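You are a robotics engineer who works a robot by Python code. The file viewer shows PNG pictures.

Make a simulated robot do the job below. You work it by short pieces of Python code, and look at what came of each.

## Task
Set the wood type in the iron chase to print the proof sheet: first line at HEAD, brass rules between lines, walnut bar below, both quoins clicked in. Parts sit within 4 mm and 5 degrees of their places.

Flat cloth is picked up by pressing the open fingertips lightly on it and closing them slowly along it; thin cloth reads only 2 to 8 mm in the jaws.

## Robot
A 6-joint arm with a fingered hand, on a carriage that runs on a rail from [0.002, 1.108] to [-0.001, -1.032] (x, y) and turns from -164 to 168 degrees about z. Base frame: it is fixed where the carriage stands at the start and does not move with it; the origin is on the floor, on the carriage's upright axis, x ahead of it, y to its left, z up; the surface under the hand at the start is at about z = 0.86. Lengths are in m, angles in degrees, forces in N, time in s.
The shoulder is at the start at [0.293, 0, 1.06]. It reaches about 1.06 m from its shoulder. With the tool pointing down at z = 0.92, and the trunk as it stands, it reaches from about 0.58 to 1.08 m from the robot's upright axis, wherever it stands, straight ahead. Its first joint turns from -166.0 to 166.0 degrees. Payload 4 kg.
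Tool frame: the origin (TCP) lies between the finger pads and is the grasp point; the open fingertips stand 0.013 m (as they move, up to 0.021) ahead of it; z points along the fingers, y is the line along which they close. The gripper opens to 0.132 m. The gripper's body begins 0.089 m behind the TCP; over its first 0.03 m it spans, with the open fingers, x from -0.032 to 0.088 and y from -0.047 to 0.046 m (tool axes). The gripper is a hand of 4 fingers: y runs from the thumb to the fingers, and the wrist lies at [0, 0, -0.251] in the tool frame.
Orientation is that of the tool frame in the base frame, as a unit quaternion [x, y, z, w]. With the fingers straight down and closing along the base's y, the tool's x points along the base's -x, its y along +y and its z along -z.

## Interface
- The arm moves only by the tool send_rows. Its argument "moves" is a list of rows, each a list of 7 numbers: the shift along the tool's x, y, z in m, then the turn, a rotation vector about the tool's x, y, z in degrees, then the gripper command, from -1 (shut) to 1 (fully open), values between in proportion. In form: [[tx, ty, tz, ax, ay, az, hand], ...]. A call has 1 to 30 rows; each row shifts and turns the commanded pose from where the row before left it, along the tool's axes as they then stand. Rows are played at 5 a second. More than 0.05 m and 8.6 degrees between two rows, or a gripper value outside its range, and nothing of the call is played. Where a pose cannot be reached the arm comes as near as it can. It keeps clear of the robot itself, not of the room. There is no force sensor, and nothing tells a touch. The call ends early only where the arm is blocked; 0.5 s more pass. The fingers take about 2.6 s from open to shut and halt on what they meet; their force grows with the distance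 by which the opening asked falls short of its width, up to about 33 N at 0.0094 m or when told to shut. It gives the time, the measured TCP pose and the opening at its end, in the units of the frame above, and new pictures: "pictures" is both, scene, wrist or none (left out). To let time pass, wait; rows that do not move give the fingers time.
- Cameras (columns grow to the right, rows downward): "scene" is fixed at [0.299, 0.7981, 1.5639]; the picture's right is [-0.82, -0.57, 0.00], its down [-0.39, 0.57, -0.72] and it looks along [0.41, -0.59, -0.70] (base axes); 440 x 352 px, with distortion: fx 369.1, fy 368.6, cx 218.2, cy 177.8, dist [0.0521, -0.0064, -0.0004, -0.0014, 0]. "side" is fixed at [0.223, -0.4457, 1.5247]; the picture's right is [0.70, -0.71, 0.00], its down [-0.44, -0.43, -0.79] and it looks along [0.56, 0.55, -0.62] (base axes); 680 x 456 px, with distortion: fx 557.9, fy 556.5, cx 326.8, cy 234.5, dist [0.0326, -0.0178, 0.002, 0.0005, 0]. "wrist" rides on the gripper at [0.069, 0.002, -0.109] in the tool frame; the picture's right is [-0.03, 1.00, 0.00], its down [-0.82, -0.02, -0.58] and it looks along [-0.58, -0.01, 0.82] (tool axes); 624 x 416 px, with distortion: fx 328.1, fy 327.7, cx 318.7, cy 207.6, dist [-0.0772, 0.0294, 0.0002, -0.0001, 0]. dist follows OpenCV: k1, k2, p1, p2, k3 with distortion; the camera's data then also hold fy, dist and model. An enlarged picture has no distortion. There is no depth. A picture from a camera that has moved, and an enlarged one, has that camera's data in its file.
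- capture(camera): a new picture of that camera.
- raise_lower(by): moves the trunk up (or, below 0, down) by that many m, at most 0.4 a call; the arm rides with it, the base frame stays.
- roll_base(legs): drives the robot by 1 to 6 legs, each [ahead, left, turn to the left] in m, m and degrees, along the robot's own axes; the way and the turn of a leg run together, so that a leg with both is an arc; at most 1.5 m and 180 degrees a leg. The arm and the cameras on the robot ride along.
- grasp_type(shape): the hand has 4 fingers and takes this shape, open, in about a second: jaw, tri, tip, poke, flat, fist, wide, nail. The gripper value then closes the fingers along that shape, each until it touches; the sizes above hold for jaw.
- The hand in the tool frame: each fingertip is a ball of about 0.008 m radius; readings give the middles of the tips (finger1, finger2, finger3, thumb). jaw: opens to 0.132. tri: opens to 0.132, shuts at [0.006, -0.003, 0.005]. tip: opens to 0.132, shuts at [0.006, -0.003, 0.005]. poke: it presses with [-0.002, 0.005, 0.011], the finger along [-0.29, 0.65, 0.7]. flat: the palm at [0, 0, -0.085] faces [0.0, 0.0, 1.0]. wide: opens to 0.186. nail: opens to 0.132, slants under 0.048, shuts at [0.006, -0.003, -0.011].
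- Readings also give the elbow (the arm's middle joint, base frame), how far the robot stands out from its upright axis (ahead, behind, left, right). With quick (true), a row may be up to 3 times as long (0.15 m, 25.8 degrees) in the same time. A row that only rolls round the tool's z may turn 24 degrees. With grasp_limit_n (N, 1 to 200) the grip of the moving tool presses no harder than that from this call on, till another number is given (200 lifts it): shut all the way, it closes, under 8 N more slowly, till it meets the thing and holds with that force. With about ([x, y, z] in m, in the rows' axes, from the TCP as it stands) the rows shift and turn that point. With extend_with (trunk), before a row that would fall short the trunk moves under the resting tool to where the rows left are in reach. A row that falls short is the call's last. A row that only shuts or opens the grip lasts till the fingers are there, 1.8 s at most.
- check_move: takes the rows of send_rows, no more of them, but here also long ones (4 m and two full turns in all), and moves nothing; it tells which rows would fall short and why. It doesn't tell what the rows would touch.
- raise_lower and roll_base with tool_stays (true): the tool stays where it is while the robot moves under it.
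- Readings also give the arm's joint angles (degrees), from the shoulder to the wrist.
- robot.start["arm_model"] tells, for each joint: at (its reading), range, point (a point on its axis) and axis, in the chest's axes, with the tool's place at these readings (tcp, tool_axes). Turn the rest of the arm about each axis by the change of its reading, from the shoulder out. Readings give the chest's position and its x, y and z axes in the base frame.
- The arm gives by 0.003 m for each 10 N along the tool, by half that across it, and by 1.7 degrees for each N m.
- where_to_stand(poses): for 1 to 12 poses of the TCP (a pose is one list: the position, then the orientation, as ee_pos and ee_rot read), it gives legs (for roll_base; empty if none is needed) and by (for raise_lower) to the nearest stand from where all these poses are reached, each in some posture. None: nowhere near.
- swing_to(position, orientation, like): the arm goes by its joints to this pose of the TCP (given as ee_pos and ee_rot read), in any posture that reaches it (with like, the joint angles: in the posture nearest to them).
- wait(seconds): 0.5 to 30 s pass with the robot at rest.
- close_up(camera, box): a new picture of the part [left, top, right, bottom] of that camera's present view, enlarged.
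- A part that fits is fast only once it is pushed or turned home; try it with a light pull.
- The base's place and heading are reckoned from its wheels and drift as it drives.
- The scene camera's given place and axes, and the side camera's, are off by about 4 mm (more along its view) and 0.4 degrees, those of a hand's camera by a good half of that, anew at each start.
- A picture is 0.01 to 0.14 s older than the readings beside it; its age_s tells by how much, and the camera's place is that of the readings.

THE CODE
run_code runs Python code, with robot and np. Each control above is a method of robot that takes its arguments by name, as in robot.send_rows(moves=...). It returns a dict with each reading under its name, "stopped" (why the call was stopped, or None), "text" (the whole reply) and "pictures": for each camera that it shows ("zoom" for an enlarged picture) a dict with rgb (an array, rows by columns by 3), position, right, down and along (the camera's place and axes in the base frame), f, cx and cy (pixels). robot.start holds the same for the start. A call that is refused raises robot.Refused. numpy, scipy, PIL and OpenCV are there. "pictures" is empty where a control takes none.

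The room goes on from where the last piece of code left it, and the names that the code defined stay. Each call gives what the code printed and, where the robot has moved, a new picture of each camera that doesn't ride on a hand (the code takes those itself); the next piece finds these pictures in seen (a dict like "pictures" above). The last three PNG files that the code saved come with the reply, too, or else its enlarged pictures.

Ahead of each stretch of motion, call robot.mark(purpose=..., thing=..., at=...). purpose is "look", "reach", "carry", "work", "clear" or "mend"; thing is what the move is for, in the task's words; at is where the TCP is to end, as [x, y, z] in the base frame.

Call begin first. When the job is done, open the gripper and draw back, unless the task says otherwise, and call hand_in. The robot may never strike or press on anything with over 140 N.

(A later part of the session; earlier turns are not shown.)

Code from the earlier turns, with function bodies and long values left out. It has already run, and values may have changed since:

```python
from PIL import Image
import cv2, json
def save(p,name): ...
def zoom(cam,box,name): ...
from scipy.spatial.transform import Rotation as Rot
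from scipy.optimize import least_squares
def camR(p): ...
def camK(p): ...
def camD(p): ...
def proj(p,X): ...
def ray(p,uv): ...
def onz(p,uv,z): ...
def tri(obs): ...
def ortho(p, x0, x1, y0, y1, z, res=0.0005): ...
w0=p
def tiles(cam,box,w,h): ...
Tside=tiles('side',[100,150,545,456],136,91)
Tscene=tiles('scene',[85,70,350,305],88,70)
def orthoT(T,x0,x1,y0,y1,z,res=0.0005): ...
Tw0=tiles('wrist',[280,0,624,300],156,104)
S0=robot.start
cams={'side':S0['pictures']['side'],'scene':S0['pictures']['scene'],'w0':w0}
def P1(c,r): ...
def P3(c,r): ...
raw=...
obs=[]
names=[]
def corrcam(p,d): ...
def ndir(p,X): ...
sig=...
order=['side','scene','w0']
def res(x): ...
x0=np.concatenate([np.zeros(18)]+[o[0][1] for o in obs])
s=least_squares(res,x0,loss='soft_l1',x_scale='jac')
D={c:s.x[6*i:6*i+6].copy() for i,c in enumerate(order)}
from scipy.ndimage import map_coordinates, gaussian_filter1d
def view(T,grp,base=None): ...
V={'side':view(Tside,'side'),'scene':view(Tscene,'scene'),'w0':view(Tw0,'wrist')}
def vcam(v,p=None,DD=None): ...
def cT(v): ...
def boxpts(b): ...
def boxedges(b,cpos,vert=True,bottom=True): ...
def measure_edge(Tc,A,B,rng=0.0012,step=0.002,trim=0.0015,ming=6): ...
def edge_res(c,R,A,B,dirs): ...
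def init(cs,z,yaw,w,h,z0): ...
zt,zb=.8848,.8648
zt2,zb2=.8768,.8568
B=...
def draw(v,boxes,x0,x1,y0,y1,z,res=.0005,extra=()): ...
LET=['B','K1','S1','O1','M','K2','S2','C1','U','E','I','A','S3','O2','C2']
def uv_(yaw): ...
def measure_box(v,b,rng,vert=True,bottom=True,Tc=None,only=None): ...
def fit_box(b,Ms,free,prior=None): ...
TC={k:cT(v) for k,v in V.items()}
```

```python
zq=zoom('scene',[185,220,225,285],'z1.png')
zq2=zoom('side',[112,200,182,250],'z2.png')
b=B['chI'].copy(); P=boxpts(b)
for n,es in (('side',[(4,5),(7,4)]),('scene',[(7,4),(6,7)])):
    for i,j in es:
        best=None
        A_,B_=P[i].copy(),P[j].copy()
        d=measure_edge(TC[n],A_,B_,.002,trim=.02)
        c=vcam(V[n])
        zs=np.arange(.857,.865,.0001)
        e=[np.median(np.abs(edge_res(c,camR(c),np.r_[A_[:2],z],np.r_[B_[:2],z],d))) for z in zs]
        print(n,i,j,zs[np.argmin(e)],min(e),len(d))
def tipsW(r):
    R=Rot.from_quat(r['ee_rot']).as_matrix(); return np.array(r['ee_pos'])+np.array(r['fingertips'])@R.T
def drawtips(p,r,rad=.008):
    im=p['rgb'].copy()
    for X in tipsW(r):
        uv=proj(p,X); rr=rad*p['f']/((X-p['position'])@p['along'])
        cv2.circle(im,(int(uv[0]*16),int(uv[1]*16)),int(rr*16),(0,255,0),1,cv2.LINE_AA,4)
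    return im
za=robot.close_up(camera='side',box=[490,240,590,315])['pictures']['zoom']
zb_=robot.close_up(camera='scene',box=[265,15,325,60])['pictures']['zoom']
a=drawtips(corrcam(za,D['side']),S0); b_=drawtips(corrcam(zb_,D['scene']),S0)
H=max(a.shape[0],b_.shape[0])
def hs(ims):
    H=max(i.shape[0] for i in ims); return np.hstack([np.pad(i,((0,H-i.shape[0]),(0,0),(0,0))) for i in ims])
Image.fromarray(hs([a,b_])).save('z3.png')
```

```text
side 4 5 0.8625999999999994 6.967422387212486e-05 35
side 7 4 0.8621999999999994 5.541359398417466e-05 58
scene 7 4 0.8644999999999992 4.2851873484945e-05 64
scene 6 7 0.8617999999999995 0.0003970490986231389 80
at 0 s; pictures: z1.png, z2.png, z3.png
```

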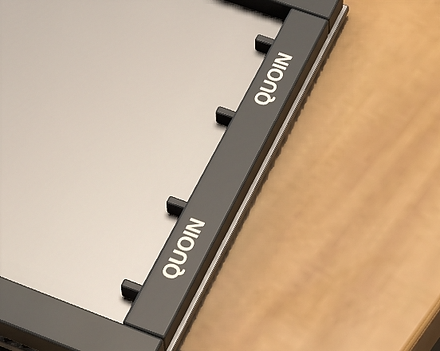

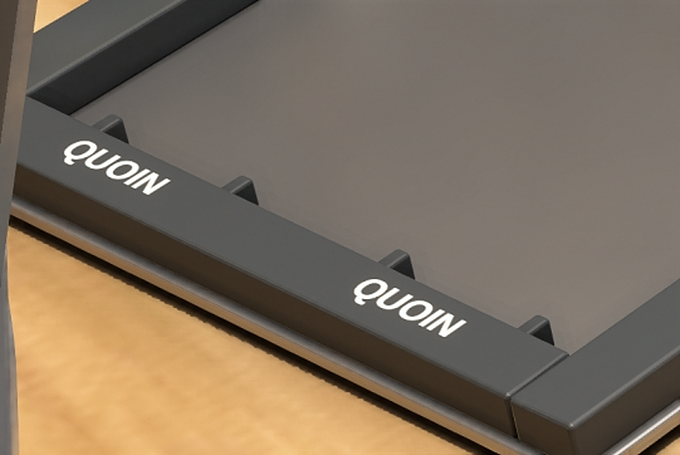

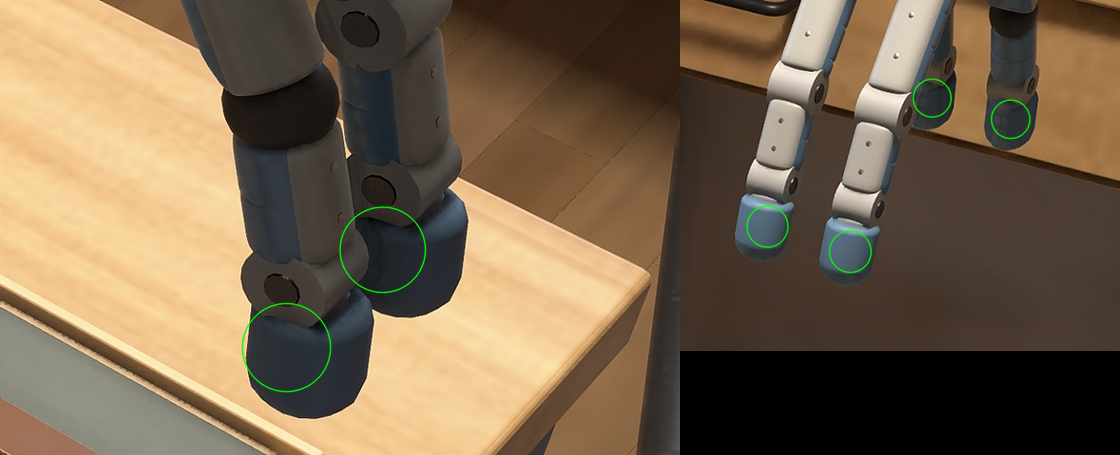

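```python
za1=robot.close_up(camera='wrist',box=[30,105,240,245])['pictures']['zoom']
za2=robot.close_up(camera='wrist',box=[400,100,610,240])['pictures']['zoom']
Image.fromarray(hs([drawtips(corrcam(za1,D['wrist']),S0),drawtips(corrcam(za2,D['wrist']),S0)])).save('z1.png')
za3=robot.close_up(camera='side',box=[395,190,480,255])['pictures']['zoom']
Image.fromarray(drawtips(corrcam(za3,D['side']),S0)).save('z2.png')
def chase_frame():
    b=B['chI']; u=uv_(b[2]); l=np.array([-u[1],u[0]]); return b[:2].copy(),u,l
def orthoF(Tc,c,yaw,hu,hl,z,res=.00025):
    u=uv_(yaw); l=np.array([-u[1],u[0]])
    a=np.arange(hu,-hu,-res); bb=np.arange(hl,-hl,-res)
    XY=np.array(c[:2])+a[:,None,None]*u+bb[None,:,None]*l
    G=np.concatenate([XY,np.full(XY.shape[:2]+(1,),z)],-1)
    out=np.zeros(G.shape,np.uint8); best=np.zeros(out.shape[:2])
    for p in Tc:
        uv=proj(p,G).astype(np.float32); H,W=p['rgb'].shape[:2]
        m=np.minimum(np.minimum(uv[...,0],W-1-uv[...,0]),np.minimum(uv[...,1],H-1-uv[...,1]))
        m[((G-p['position'])@p['along'])<.01]=-1
        if m.max()<=0: continue
        im=cv2.remap(p['rgb'],uv[...,0],uv[...,1],cv2.INTER_CUBIC)
        s=m>best; out[s]=im[s]; best[s]=m[s]
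    return out
c,u,l=chase_frame()
Image.fromarray(np.vstack([orthoF(TC[n],c-u*.1,B['chI'][2],.03,.11,.8755,.0002) for n in ('side','scene')])).save('z3.png')
```

```text
at 0 s; pictures: z1.png, z2.png, z3.png
```

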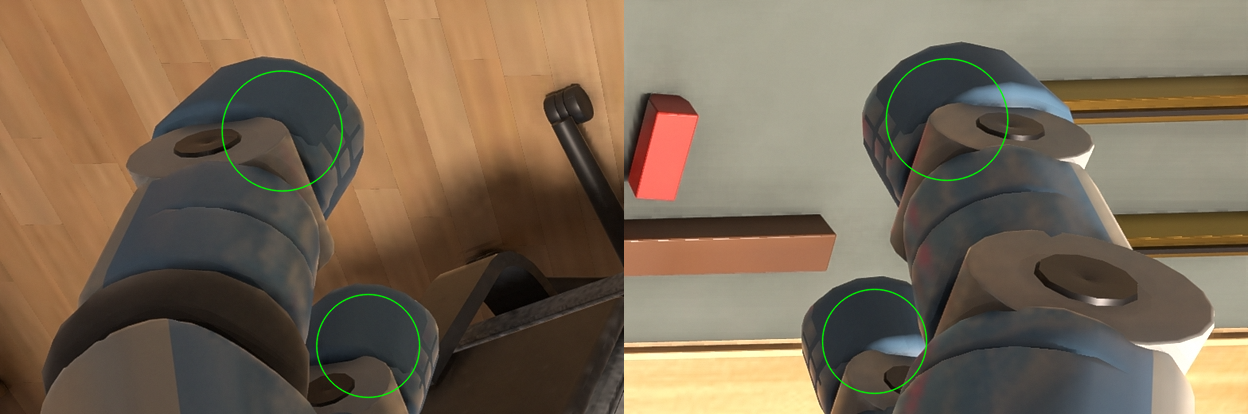

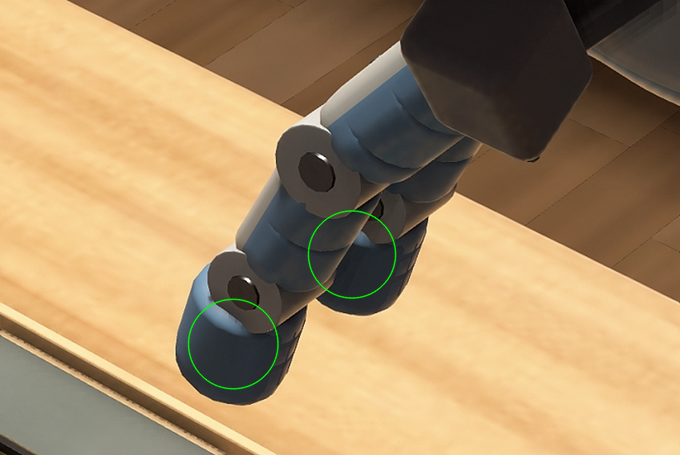

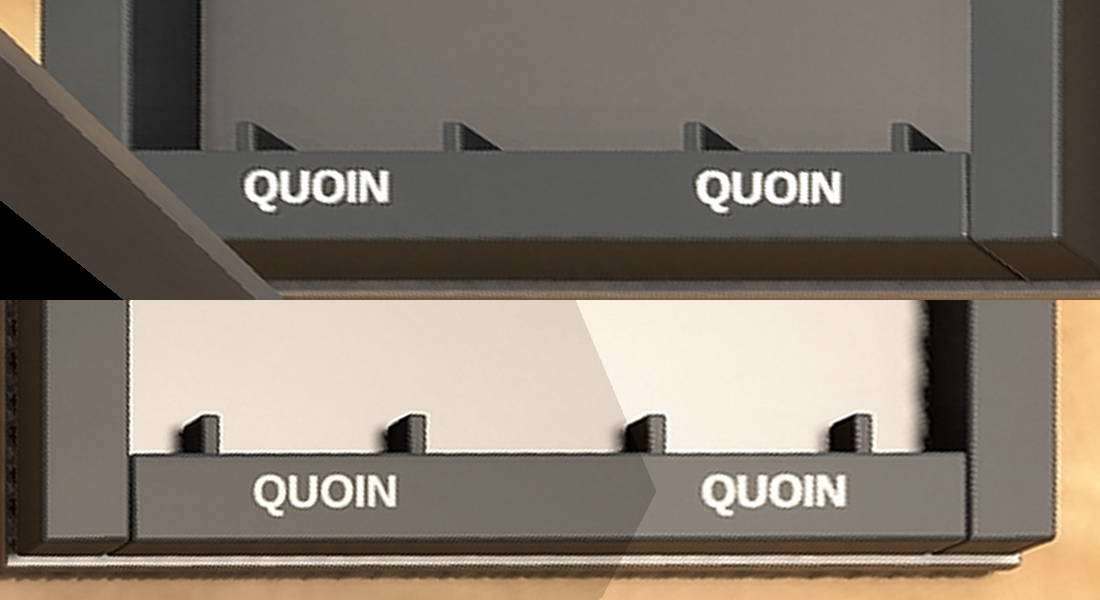

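```python
rows=[]
for ks in (['B','O1','O2','K1','S1'],['M','U','S2','I','C1'],['C2','A','K2','E','S3']):
    rows.append(np.hstack([orthoF(TC['side'],B[k][:2],B[k][2],.028,.026,B[k][5]+.0028,.0002) for k in ks[::-1]]))
Image.fromarray(np.vstack(rows)).save('z1.png')
# tray rim and sheet
cs,cn=vcam(V['side']),vcam(V['scene'])
def Q(c,col,row,z=.885,x1=1.0,y1=.3,res=.0005): return (c,proj(c,np.array([x1-row*res,y1-col*res,z])))
print('rim far-left outer',tri([Q(cs,250,212),Q(cn,198,206)]))
print('rim far-right outer',tri([Q(cs,1094,209),Q(cn,1041,204)]))
print('sheet',tri([(cs,(270,190)),(cn,(137,187))]),tri([(cs,(313,65)),(cn,(79,90))]),tri([(cs,(204,152)),(cn,(65,249))]))
Image.fromarray(np.vstack([np.hstack([orthoF(TC[n],[.72,.18],0,.05,.05,z,.00025) for n in ('side','scene')]) for z in (.870,.874)])).save('z2.png')
def qdown(psi): 
    y=np.r_[uv_(psi),0]; z=np.array([0,0,-1.]); return Rot.from_matrix(np.array([np.cross(y,z),y,z]).T)
for k in B:
    r=robot.where_to_stand(poses=[[*B[k][:2],.885,*qdown(B[k][2]).as_quat()],[*B[k][:2],.94,*qdown(B[k][2]).as_quat()]])
    print(k,r['text'][:200])
```

```text
rim far-left outer (array([0.9091, 0.1888, 0.871 ]), [0.0003, 0.0003])
rim far-right outer (array([ 0.9109, -0.2424,  0.8704]), [0.0, 0.0])
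sheet (array([0.7041, 0.3948, 1.0686]), [0.1363, 0.1363]) (array([0.7258, 0.4023, 1.1065]), [0.1318, 0.1318]) (array([0.7007, 0.4365, 1.0666]), [0.135, 0.135])
B legs: []
by: 0.0
K1 legs: []
by: 0.0
S1 legs: []
by: 0.0
O1 legs: []
by: 0.0
M legs: []
by: 0.0
K2 legs: []
by: 0.0
S2 legs: []
by: 0.1
C1 legs: []
by: -0.1
U legs: []
by: 0.0
E legs: []
by: 0.0
I legs: []
by: 0.0
A legs: []
by: 0.0
S3 legs: []
by: 0.0
O2 legs: []
by: 0.0
C2 legs: [[0.0002, 0.1505, 0.0]]
by: 0.0
bar legs: []
by: 0.0
q2 legs: []
by: 0.0
q1 legs: []
by: 0.0
r1 legs: []
by: 0.0
r2 legs: []
by: 0.0
chI legs: []
by: 0.0
chO legs: []
by: 0.0
at 0 s; pictures: scene, side, z1.png, z2.png
```

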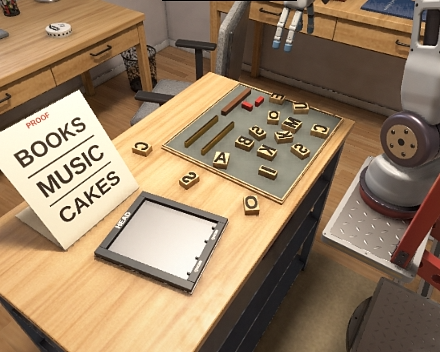

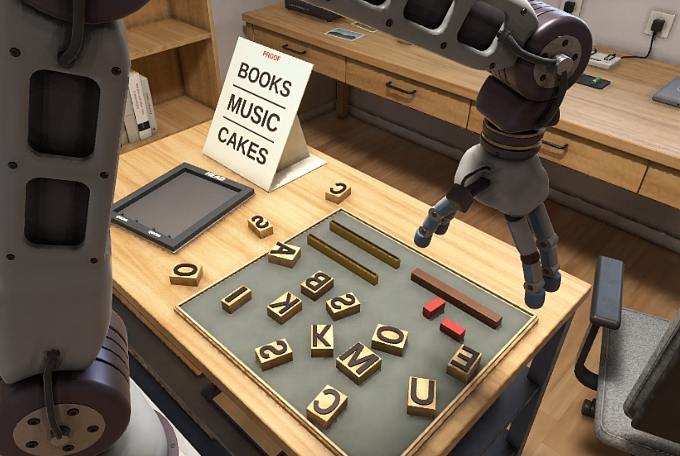

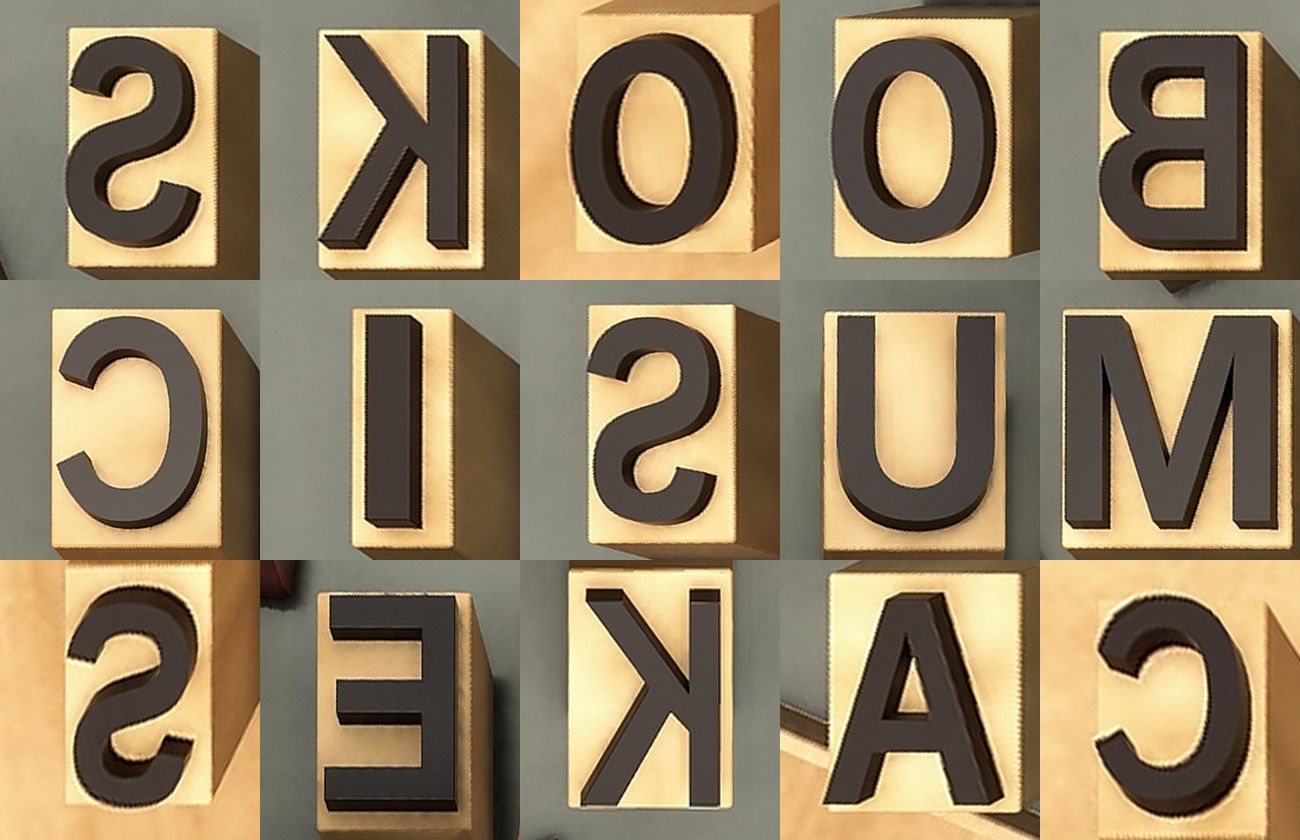

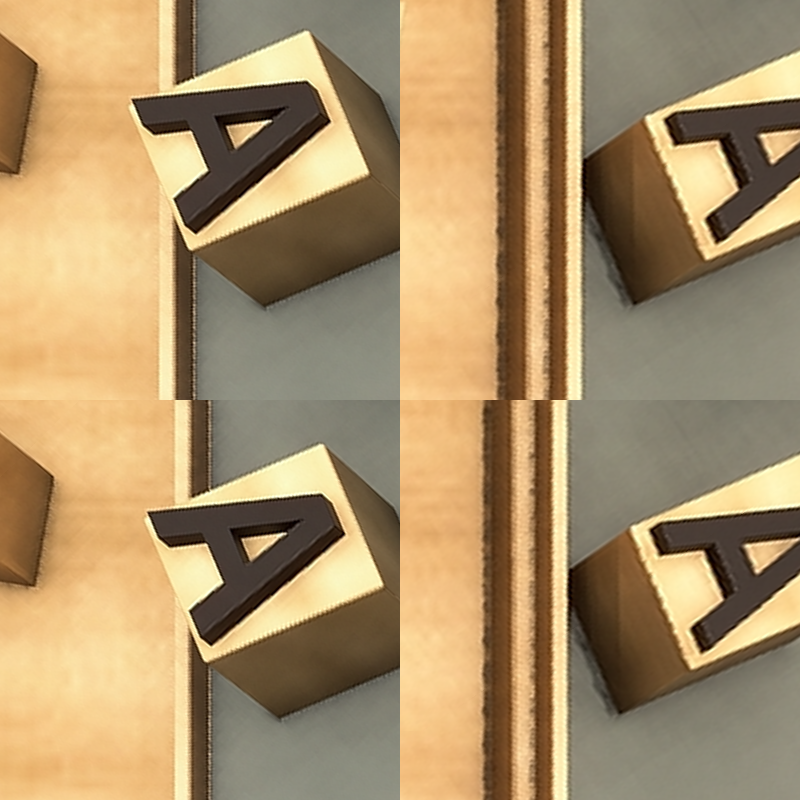

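```python
cs,cn=corrcam(cams['side'],D['side']),corrcam(cams['scene'],D['scene'])
print('sheet',tri([(cs,(270,190)),(cn,(137,187))]),tri([(cs,(313,65)),(cn,(79,90))]),tri([(cs,(204,152)),(cn,(65,249))]))
ims=[]
for n in ('side','scene'):
    ims.append(np.hstack([orthoF(TC[n],B[k][:2],B[k][2]+a,.027,.018,B[k][5]+.0028,.00015) for k,a in (('S1',0),('S2',0),('S2',180),('S3',0),('S3',180))]))
Image.fromarray(np.vstack(ims)).save('z1.png')
def rowto(p0,R0,p1,R1,g):
    return [*R0.inv().apply(np.array(p1)-p0),*np.degrees((R0.inv()*R1).as_rotvec()),g]
p0=np.array(S0['ee_pos']);R0=Rot.from_quat(S0['ee_rot'])
for k,psi in (('C2',9.7),('S2',160.4),('C1',8),('O2',-52)):
    p1=np.r_[B[k][:2],.95]; p2=np.r_[B[k][:2],.878]; R1=qdown(psi)
    print(k,robot.check_move(moves=[rowto(p0,R0,p1,R1,1),rowto(p1,R1,p2,R1,1)])['text'])
```

```text
sheet (array([0.8584, 0.3524, 0.8603]), [0.0007, 0.0007]) (array([0.9909, 0.3488, 1.1028]), [0.0002, 0.0002]) (array([0.8545, 0.5875, 0.8625]), [0.0007, 0.0007])
C2 every row is in reach
fingertips at the last pose, as now bent (base frame): [[1.017, 0.264, 0.873], [1.023, 0.229, 0.873], [0.877, 0.204, 0.873], [0.871, 0.239, 0.873]]
S2 would fall short: row 1, 2 (row 1: joint 3 at its end (1 is at the shoulder); short by 0.012 m and 3.0 degrees; the last pose is in reach with the trunk moved by 0.1 m; with extend_with the robot looks for a place from which the rows are in reach)
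fingertips at the last pose, as now bent (base frame): [[0.482, 0.001, 0.872], [0.494, 0.035, 0.872], [0.633, -0.014, 0.872], [0.621, -0.048, 0.872]]
C1 would fall short: row 2 (row 2: joint 3 at its end (1 is at the shoulder); short by 0.047 m and 0.0 degrees; the last pose is in reach with the trunk moved by -0.1 m; with extend_with the robot looks for a place from which the rows are in reach)
fingertips at the last pose, as now bent (base frame): [[0.62, -0.098, 0.872], [0.625, -0.133, 0.872], [0.479, -0.154, 0.872], [0.474, -0.119, 0.872]]
O2 every row is in reach
fingertips at the last pose, as now bent (base frame): [[0.632, 0.197, 0.872], [0.604, 0.175, 0.872], [0.513, 0.291, 0.872], [0.541, 0.313, 0.872]]
at 0 s; pictures: scene, side, z1.png
```

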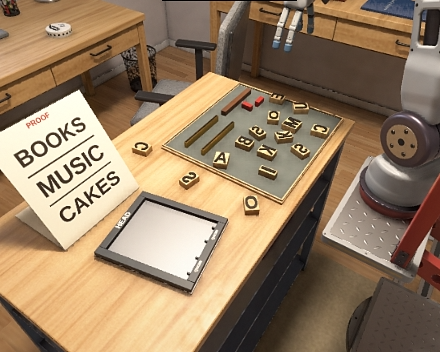

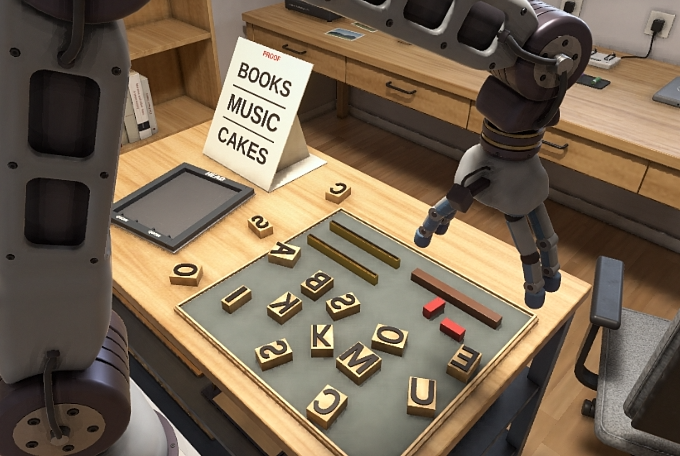

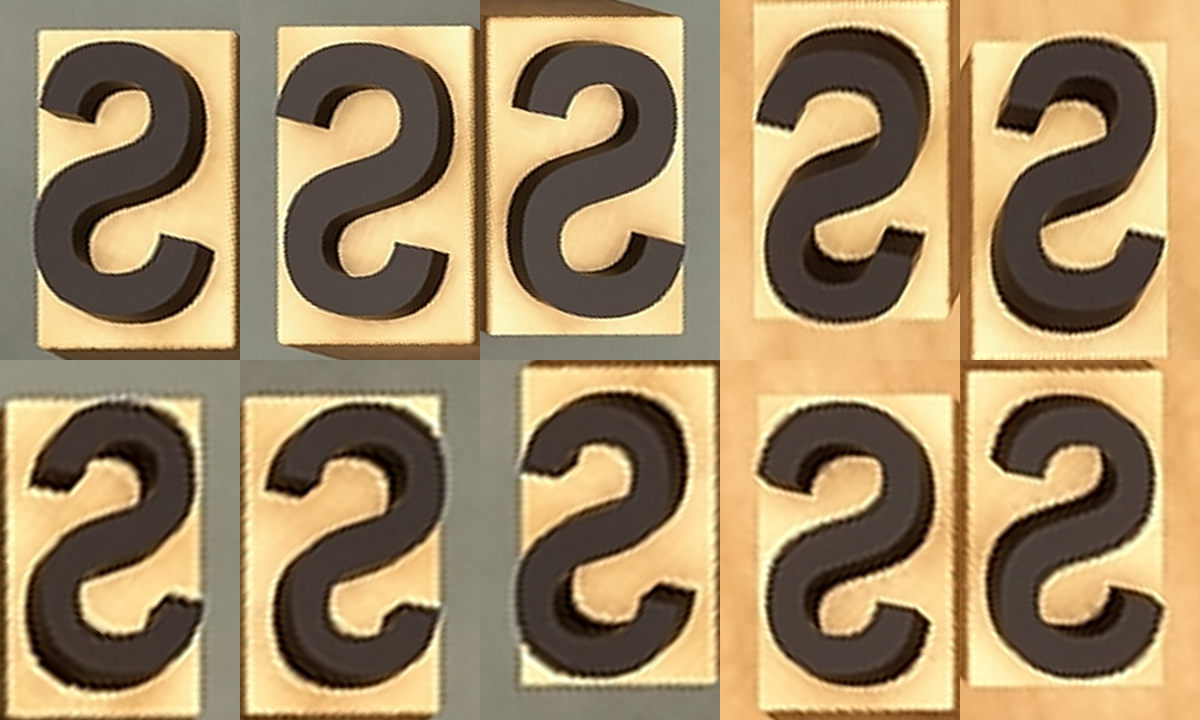

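```python
B['S2'][2]+=180; B['S3'][2]+=180
AM=S0['arm_model']
def fk(q,chest):
    R=np.eye(3); t=np.zeros(3)
    for i in range(7):
        a=np.array(AM['axis'][i]);
        if np.linalg.norm(a)<.5: continue
        Ri=Rot.from_rotvec(a/np.linalg.norm(a)*np.radians(q[i]-AM['at'][i])).as_matrix(); p=np.array(AM['point'][i])
        t=t+R@(p-Ri@p); R=R@Ri
    return chest+t+R@np.array(AM['tcp']), R@np.array(AM['tool_axes']).T
def ik(p,R,chest):
    phi=np.degrees(np.arctan2(p[1]-chest[1],p[0]-chest[0])); psi=np.degrees(np.arctan2(R.as_matrix()[1,1],R.as_matrix()[0,1]))
    q0=np.array([-phi,10,0,104,0,65,(phi-psi+180)%360-180])
    def f(q):
        a,b=fk(q,chest); return np.r_[(a-p)*10,(Rot.from_matrix(b).inv()*R).as_rotvec(),q[2]]
    s=least_squares(f,q0); return s.x,np.abs(s.fun).max()
ch0=np.array(S0['chest position'])
for by in (0,-.1,-.13,-.16):
    print(by)
    for k in ('S2','C1','O2','I','C2','chI'):
        print('  ',k,[ (np.round(q,0)[[1,3,5,6]],round(e,3)) for q,e in [ik(np.r_[B[k][:2],z],qdown(B[k][2]),ch0+[0,0,by]) for z in (.878,.94)]])
print(robot.where_to_stand(poses=[[*B[k][:2],z,*qdown(B[k][2]).as_quat()] for k in ('S2','C1','O2','chI','C2') for z in (.878,.94)])['text'])
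for z in (.65,.7,.75): print(z,onz(cn,(323,235),z),onz(cn,(352,167),z))
print('table edge',onz(cn,(355,122),.857),onz(cn,(250,270),.857))
z_=zoom('scene',[280,100,440,300],'z1.png')
```

```text
0
   S2 [(array([   9.,  152.,   19., -162.]), np.float64(0.0)), (array([  -2.,  149.,   33., -162.]), np.float64(0.0))]
   C1 [(array([ 11., 149.,  20., -34.]), np.float64(0.0)), (array([  1., 146.,  33., -34.]), np.float64(0.0))]
   O2 [(array([ 18., 136.,  26.,  93.]), np.float64(0.0)), (array([ 10., 133.,  37.,  93.]), np.float64(0.0))]
   I [(array([ 14., 143.,  23.,  19.]), np.float64(0.0)), (array([  5., 140.,  34.,  19.]), np.float64(0.0))]
   C2 [(array([51., 71., 58., 10.]), np.float64(0.0)), (array([47., 68., 64., 10.]), np.float64(0.0))]
   chI [(array([39., 96., 45., 37.]), np.float64(0.0)), (array([34., 94., 52., 37.]), np.float64(0.0))]
-0.1
   S2 [(array([  -7.,  146.,   41., -162.]), np.float64(0.0)), (array([ -14.,  140.,   54., -162.]), np.float64(0.0))]
   C1 [(array([ -4., 143.,  41., -34.]), np.float64(0.0)), (array([-11., 137.,  53., -34.]), np.float64(0.0))]
   O2 [(array([  6., 131.,  43.,  93.]), np.float64(0.0)), (array([  1., 126.,  53.,  93.]), np.float64(0.0))]
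   I [(array([  0., 138.,  42.,  19.]), np.float64(0.0)), (array([ -6., 133.,  53.,  19.]), np.float64(0.0))]
   C2 [(array([45., 66., 69., 10.]), np.float64(0.0)), (array([43., 60., 76., 10.]), np.float64(0.0))]
   chI [(array([31., 92., 57., 37.]), np.float64(0.0)), (array([28., 87., 65., 37.]), np.float64(0.0))]
-0.13
   S2 [(array([ -11.,  143.,   48., -162.]), np.float64(0.0)), (array([ -16.,  137.,   59., -162.]), np.float64(0.0))]
   C1 [(array([ -8., 141.,  47., -34.]), np.float64(0.0)), (array([-13., 134.,  59., -34.]), np.float64(0.0))]
   O2 [(array([  3., 129.,  48.,  93.]), np.float64(0.0)), (array([ -1., 123.,  58.,  93.]), np.float64(0.0))]
   I [(array([ -3., 136.,  47.,  19.]), np.float64(0.0)), (array([ -8., 130.,  58.,  19.]), np.float64(0.0))]
   C2 [(array([44., 63., 72., 10.]), np.float64(0.0)), (array([43., 57., 81., 10.]), np.float64(0.0))]
   chI [(array([30., 90., 61., 37.]), np.float64(0.0)), (array([27., 84., 69., 37.]), np.float64(0.0))]
-0.16
   S2 [(array([ -14.,  140.,   53., -162.]), np.float64(0.0)), (array([ -18.,  133.,   65., -162.]), np.float64(0.0))]
   C1 [(array([-11., 138.,  53., -34.]), np.float64(0.0)), (array([-15., 131.,  64., -34.]), np.float64(0.0))]
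   O2 [(array([  1., 126.,  53.,  93.]), np.float64(0.0)), (array([ -3., 120.,  63.,  93.]), np.float64(0.0))]
   I [(array([ -5., 133.,  53.,  19.]), np.float64(0.0)), (array([-10., 126.,  63.,  19.]), np.float64(0.0))]
   C2 [(array([43., 60., 76., 10.]), np.float64(0.0)), (array([43., 52., 85., 10.]), np.float64(0.0))]
   chI [(array([28., 87., 65., 37.]), np.float64(0.0)), (array([26., 81., 73., 37.]), np.float64(0.0))]
legs: [[0.0002, 0.1486, 0.0]]
by: -0.1
0.65 [0.4162 0.0518 0.65  ] [ 0.45   -0.2949  0.65  ]
0.7 [0.4097 0.0927 0.7   ] [ 0.4416 -0.235   0.7   ]
0.75 [0.4031 0.1336 0.75  ] [ 0.4331 -0.1751  0.75  ]
table edge [ 0.4819 -0.2596  0.857 ] [0.4828 0.399  0.857 ]
at 0 s; pictures: scene, side, z1.png
```

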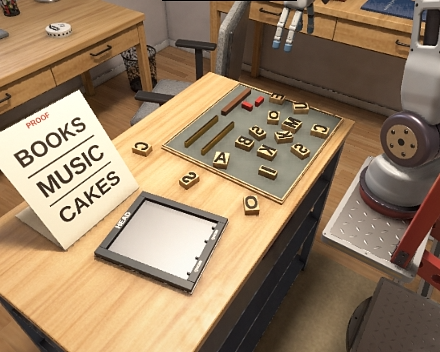

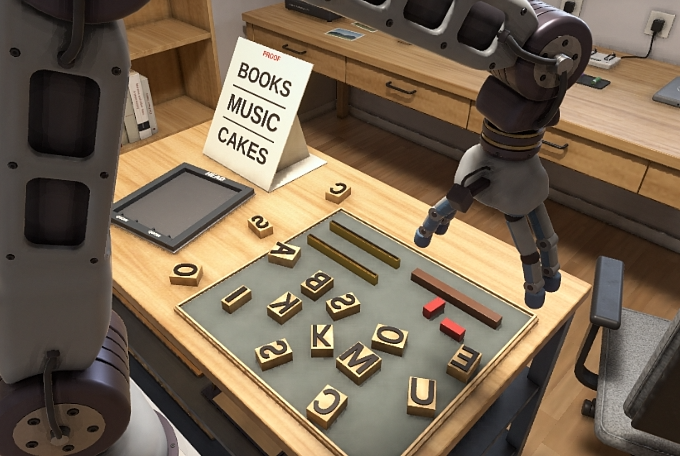

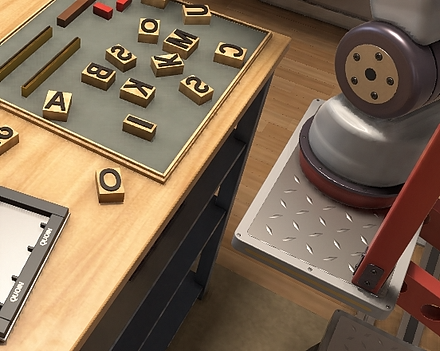

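```python
robot.mark(purpose='reach',thing='wood type B',at=[.707,.054,.885])
r=robot.grasp_type(shape='tip'); print(r['text'])
r=robot.raise_lower(by=-.13); print(r['text'])
last=r
pw=robot.capture(camera='wrist')['pictures']['wrist']; Image.fromarray(drawtips(corrcam(pw,D['wrist']),r)).save('z1.png')
def zoom_at(cam,X,half):
    p=corrcam(cams[cam],D[cam]); uv=proj(p,np.array(X)); H,W=p['rgb'].shape[:2]
    hw=half*p['f']/((np.array(X)-p['position'])@p['along']); hh=hw*H/W
    x=np.clip(uv[0],hw,W-hw); y=np.clip(uv[1],hh,H-hh)
    return corrcam(robot.close_up(camera=cam,box=[int(x-hw),int(y-hh),int(x+hw),int(y+hh)])['pictures']['zoom'],D[cam])
Image.fromarray(hs([drawtips(zoom_at(c,np.array(r['ee_pos'])+[0,0,.04],.13),r) for c in ('side','scene')])).save('z2.png')
```

```text
time_s: 0.9
ee_pos: [0.7157, -0.2194, 1.0968]
ee_rot: [0.001, 1.0, 0.0, -0.001]
grip_width: 0.132
shape: tip
fingertips: [[0.0181, 0.0736, 0.0053], [-0.0178, 0.0737, 0.0045], [-0.0177, -0.0739, 0.0041], [0.0182, -0.0739, 0.0047]]
joint angles: [27.4, 10.7, 0.0, 104.0, 0.0, 65.2, -117.4]
elbow: [0.3993, -0.054, 1.4675]
trunk travel left (down, up): [-0.375, 0.253]
robot x, y, heading: [-0.0019, -0.0025, 0.2]
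stands out: [0.773, 0.3, 1.338, 1.262]
chest position: [0.2929, 0.0005, 1.0596]
chest axes: [[1.0, 0.0, 0.0], [0.0, 1.0, 0.0], [0.0, 0.0, 1.0]]
time_s: 3.0
ee_pos: [0.7162, -0.2193, 0.9674]
ee_rot: [0.001, 1.0, 0.0, -0.001]
grip_width: 0.132
shape: tip
fingertips: [[0.0181, 0.0736, 0.0053], [-0.0178, 0.0737, 0.0045], [-0.0177, -0.0739, 0.0041], [0.0182, -0.0739, 0.0047]]
joint angles: [28.9, 7.8, 0.0, 107.9, 0.0, 64.3, -118.9]
elbow: [0.4038, -0.0458, 1.3461]
trunk travel left (down, up): [-0.245, 0.383]
robot x, y, heading: [-0.0019, -0.0025, 0.2]
stands out: [0.774, 0.3, 1.338, 1.262]
chest position: [0.319, -0.0004, 0.9307]
chest axes: [[1.0, 0.0, 0.0], [0.0, 1.0, 0.0], [0.0, 0.0, 1.0]]
at 3 s; pictures: scene, side, z1.png, z2.png
```

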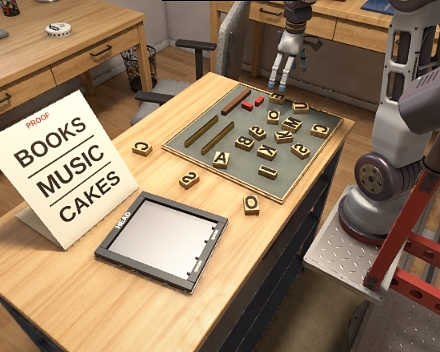

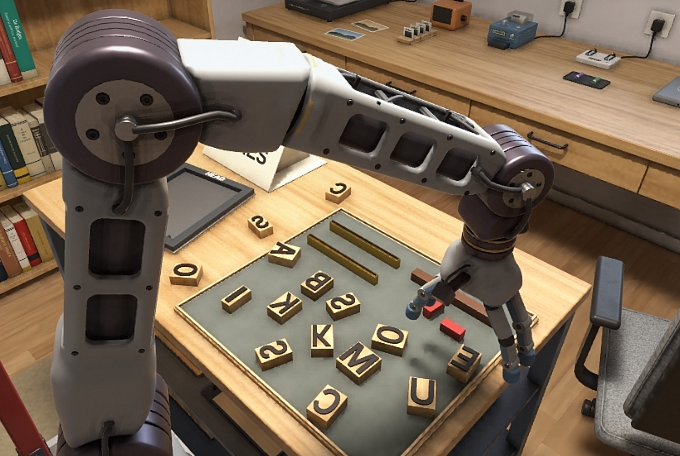

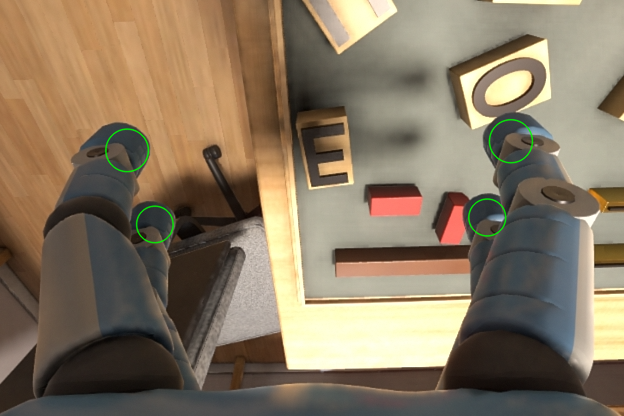

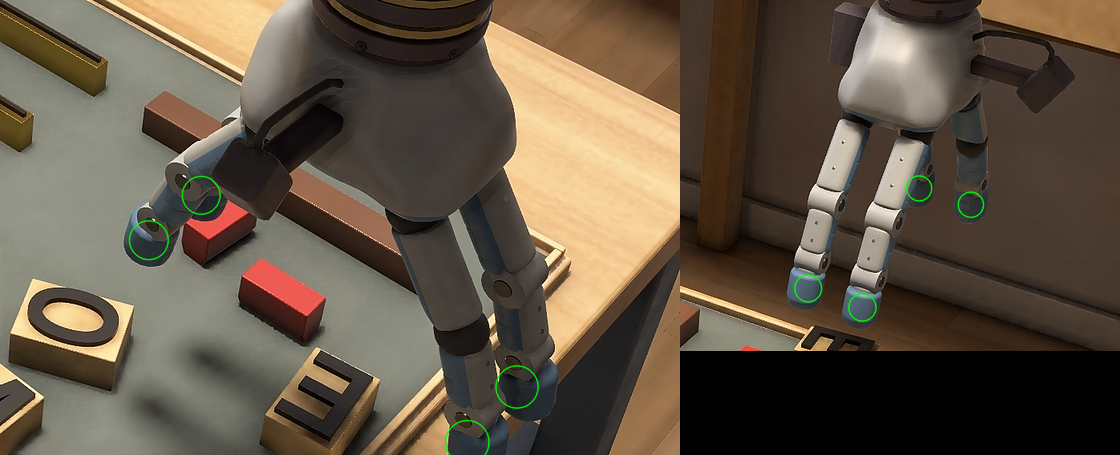

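```python
V['w1']=view(tiles('wrist',[280,0,624,300],156,104),'wrist'); V['w1']['r']=last; V['w0']['r']=S0
from scipy.spatial.transform import Slerp
cmd={'p':np.array(last['ee_pos']),'R':Rot.from_quat(last['ee_rot']),'g':1.0}
LOG=[]
def G(w): return float(np.clip(2*w/.132-1,-1,1))
def psi_of(R): m=R.as_matrix(); return np.degrees(np.arctan2(m[1,1],m[0,1]))
def send(poses,**kw):
    """poses: list of (p,R,g) absolute"""
    global last
    rows=[];p,R=cmd['p'],cmd['R']
    for p1,R1,g in poses:
        rows.append([float(v) for v in rowto(p,R,p1,R1,g)]); p,R=np.array(p1,float),R1
    r=robot.send_rows(moves=rows,**kw); last=r
    cmd.update(p=p,R=R,g=poses[-1][2])
    LOG.append((dict(cmd),{k:v for k,v in r.items() if k not in('pictures','text')}))
    if r['stopped']: print('STOPPED',r['stopped'],r['text'])
    return r
def line(p1,R1=None,g=None,step=.04,astep=8,start=None,gfirst=False):
    p0,R0,g0=start or (cmd['p'],cmd['R'],cmd['g'])
    R1=R0 if R1 is None else R1; g=g0 if g is None else g; p1=np.array(p1,float)
    rv=(R0.inv()*R1).as_rotvec()
    n=int(max(1,np.ceil(np.linalg.norm(p1-p0)/step-1e-6),np.ceil(np.degrees(np.linalg.norm(rv))/astep-1e-6)))
    return [(p0+(p1-p0)*i/n,R0*Rot.from_rotvec(rv*i/n),g) for i in range(1,n+1)]
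def st(r=None):
    r=r or last; R=Rot.from_quat(r['ee_rot'])
    print('t',r['time_s'],'pos',np.array(r['ee_pos']),'err mm',np.round((np.array(r['ee_pos'])-cmd['p'])*1e3,2),'psi',round(psi_of(R),2),'rot err',np.round(np.degrees((cmd['R'].inv()*R).as_rotvec()),2),'w',r['grip_width'])
    print('   tips',r['fingertips'],'chest',r['chest position'])
tgt=np.r_[B['B'][:2],.94]
r=send(line(tgt,qdown(B['B'][2]),G(.058))); st()
pw=robot.capture(camera='wrist')['pictures']['wrist']; Image.fromarray(drawtips(corrcam(pw,D['wrist']),r)).save('z1.png')
Image.fromarray(hs([drawtips(zoom_at(c,np.array(r['ee_pos'])+[0,0,.02],.11),r) for c in ('side','scene')])).save('z2.png')
```

```text
t 5.7 pos [0.7059 0.0538 0.9392] err mm [-1.34  0.31 -0.8 ] psi 3.24 rot err [ 0.17 -0.16 -0.09] w 0.0566
   tips [[0.0182, 0.0363, 0.0048], [-0.0188, 0.0354, 0.0051], [-0.0187, -0.0365, 0.0043], [0.0181, -0.0357, 0.0054]] chest [0.319, -0.0004, 0.9307]
at 6 s; pictures: scene, side, z1.png, z2.png
```

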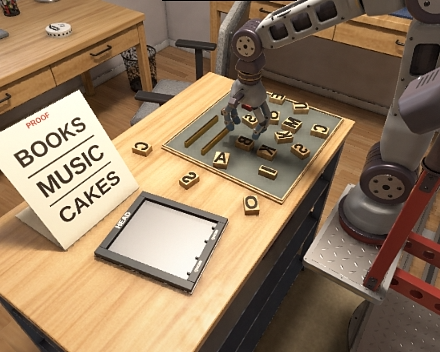

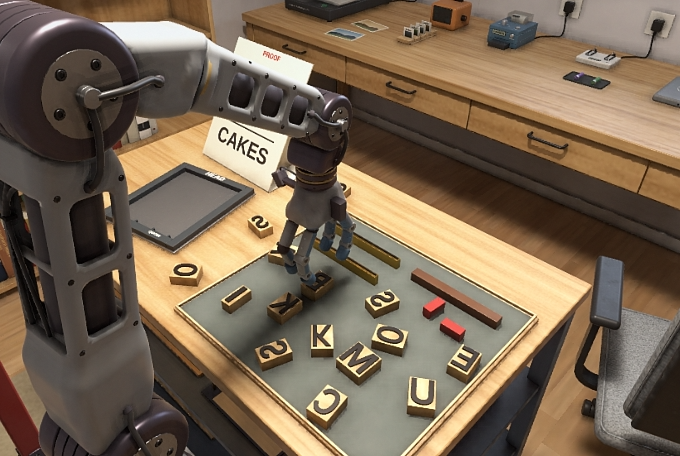

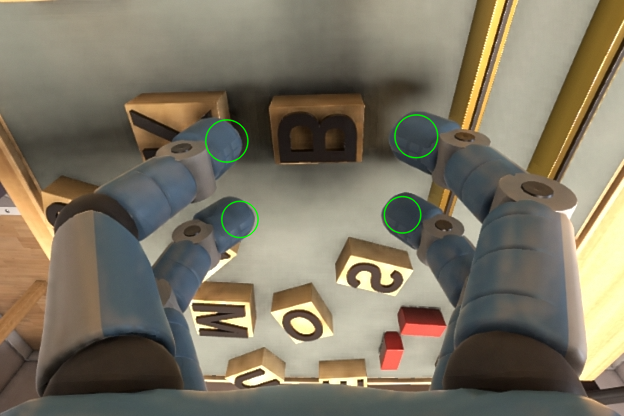

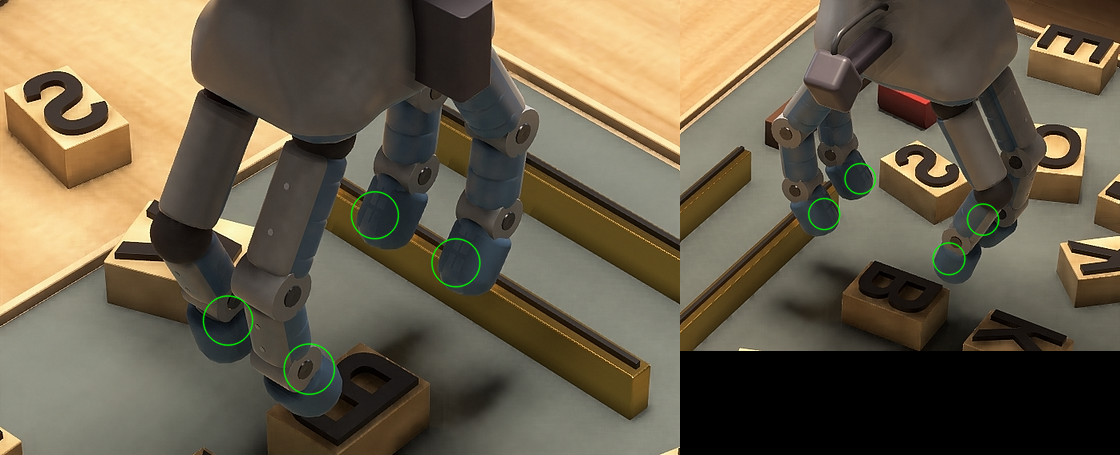

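```python
V['w2']=view(tiles('wrist',[100,60,500,416],156,104),'wrist'); V['w2']['r']=last
print(last['ee_rot'],last['ee_pos'])
from scipy.sparse import lil_matrix
def finger_mask(v,dirs):
    """True where a ray is clear of the fingers (rough capsule model)"""
    if 'r' not in v: return np.ones(len(dirs),bool)
    r=v['r']; R=Rot.from_quat(r['ee_rot']).as_matrix(); c=vcam(v); Rc=camR(c); ok=np.ones(len(dirs),bool)
    dn=dirs/np.linalg.norm(dirs,axis=1,keepdims=True)
    for t in np.array(r['fingertips']):
        s=np.sign(t[1]); kn=np.array([t[0],s*(abs(t[1])*.45+.04),-.045]); bs=np.array([t[0],s*.035,-.095])
        t=t+[0,s*.003,0]
        for a,b,rad in ((t,kn,.0135),(kn,bs,.016)):
            for f in np.linspace(0,1,10):
                X=Rc@(np.array(r['ee_pos'])+R@(a+(b-a)*f)-c['position'])
                ok&=~((np.linalg.norm(np.cross(dn,X),axis=1)<rad)&(dn@X>0))
    return ok
def measure(v,b,rng,vert=True,bottom=True,Tc=None,only=None):
    out=[]
    for i,j,d in measure_box(v,b,rng,vert,bottom,Tc,only):
        d=d[finger_mask(v,d)]
        if len(d): out.append((i,j,d))
    return out
def fit_view(v,boxes,rngs=(.002,.001,.0006),dof=6):
    v.setdefault('d',np.zeros(6))
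    for rng in rngs:
        Tc=cT(v); M=[(boxpts(b),measure(v,b,rng,False,False,Tc)) for b in boxes]
        def f(d):
            c=corrcam(v['base'],D[v['grp']]+d); R=camR(c)
            return np.concatenate([edge_res(c,R,P[i],P[j],dd)/.00015 for P,m in M for i,j,dd in m]+[d/np.array([.002]*3+[.005]*3)])
        s=least_squares(f,v['d'],loss='cauchy',x_scale=.001); v['d']=s.x
    return np.median(np.abs(s.fun))*.15,len(s.fun)
PARTS=[k for k in B if not k.startswith('ch')]
for n in ('w0','w1','w2'):
    print(n,fit_view(V[n],[B[k] for k in PARTS]),V[n]['d']*[1e3,1e3,1e3,57.3,57.3,57.3])
Image.fromarray(draw(V['w2'],B.values(),.55,.87,-.25,.1,.885,.0003)).save('o1.png')
```

```text
[0.687, 0.727, -0.002, 0.0] [0.7059, 0.0538, 0.9392]
w0 (np.float64(0.08585313604315861), 589) [-1.7388  0.647   0.6089 -0.1301 -0.2783 -0.0721]
w1 (np.float64(0.08151635091515762), 386) [-0.9754  0.2711  1.9786 -0.0194 -0.1555 -0.0982]
w2 (np.float64(0.1155383940057434), 253) [ 4.876   1.1108 -1.5504 -0.5332  1.0965  0.1787]
at 6 s; pictures: o1.png
```

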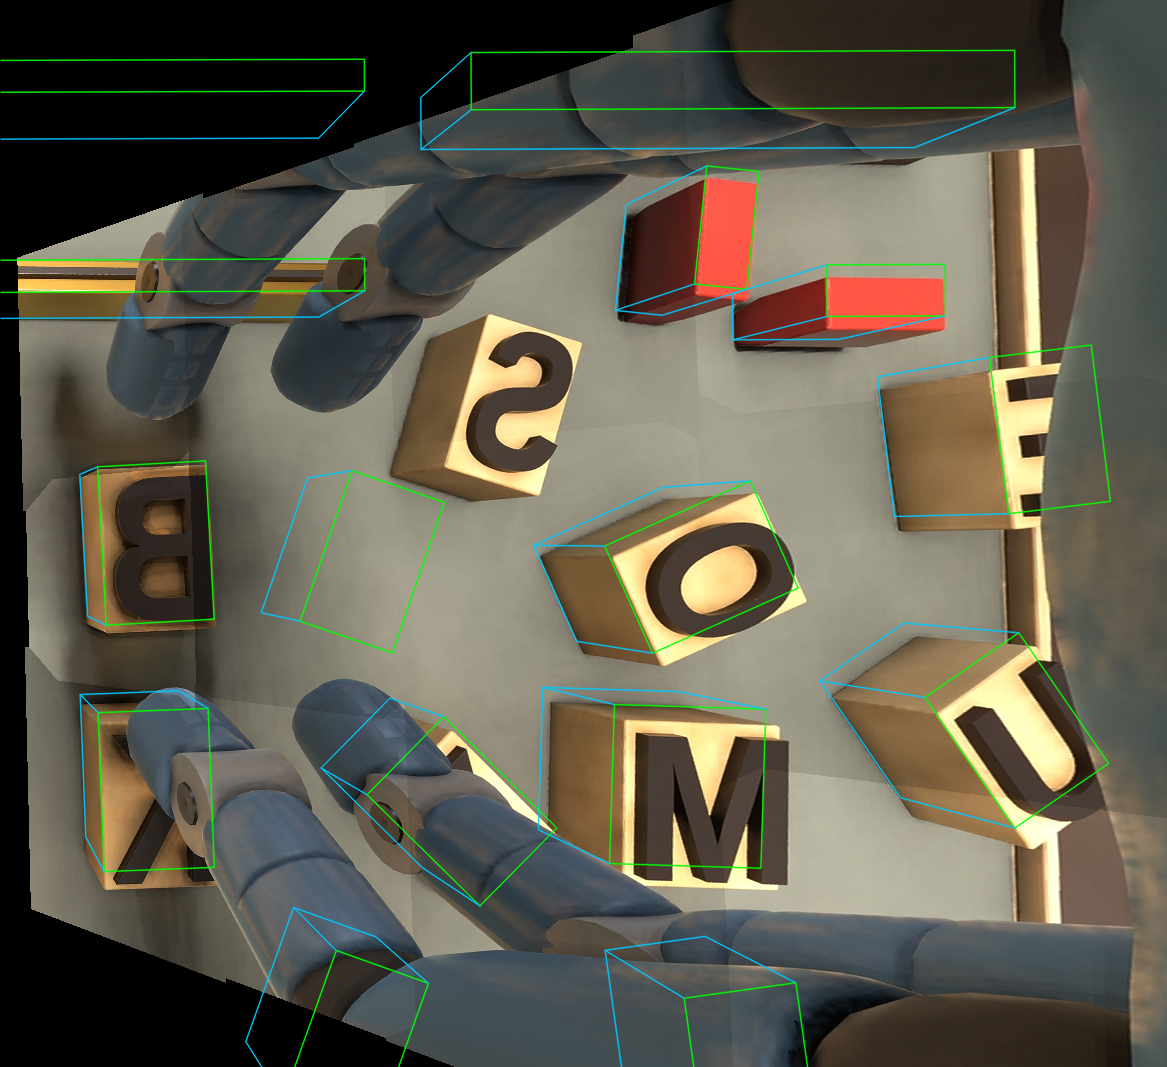

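```python
def refresh(cam,box=None):
    if cam=='side': T=tiles('side',box or [100,150,545,456],136,91)
    else: T=tiles('scene',box or [85,70,350,305],88,70)
    V[cam]=view(T,cam); TC[cam]=cT(V[cam])
V['side0']=V['side'];V['scene0']=V['scene'];TC['side0']=TC['side'];TC['scene0']=TC['scene']
B0={k:b.copy() for k,b in B.items()}
refresh('side');refresh('scene')
Image.fromarray(draw(V['side'],B.values(),.5,1,-.3,.6,.885,.0006)).save('o1.png')
V['w2']['d']=np.zeros(6)
Image.fromarray(draw(V['w2'],B.values(),.55,.87,-.25,.1,.885,.0003)).save('o2.png')
```

```text
at 6 s; pictures: o1.png, o2.png
```

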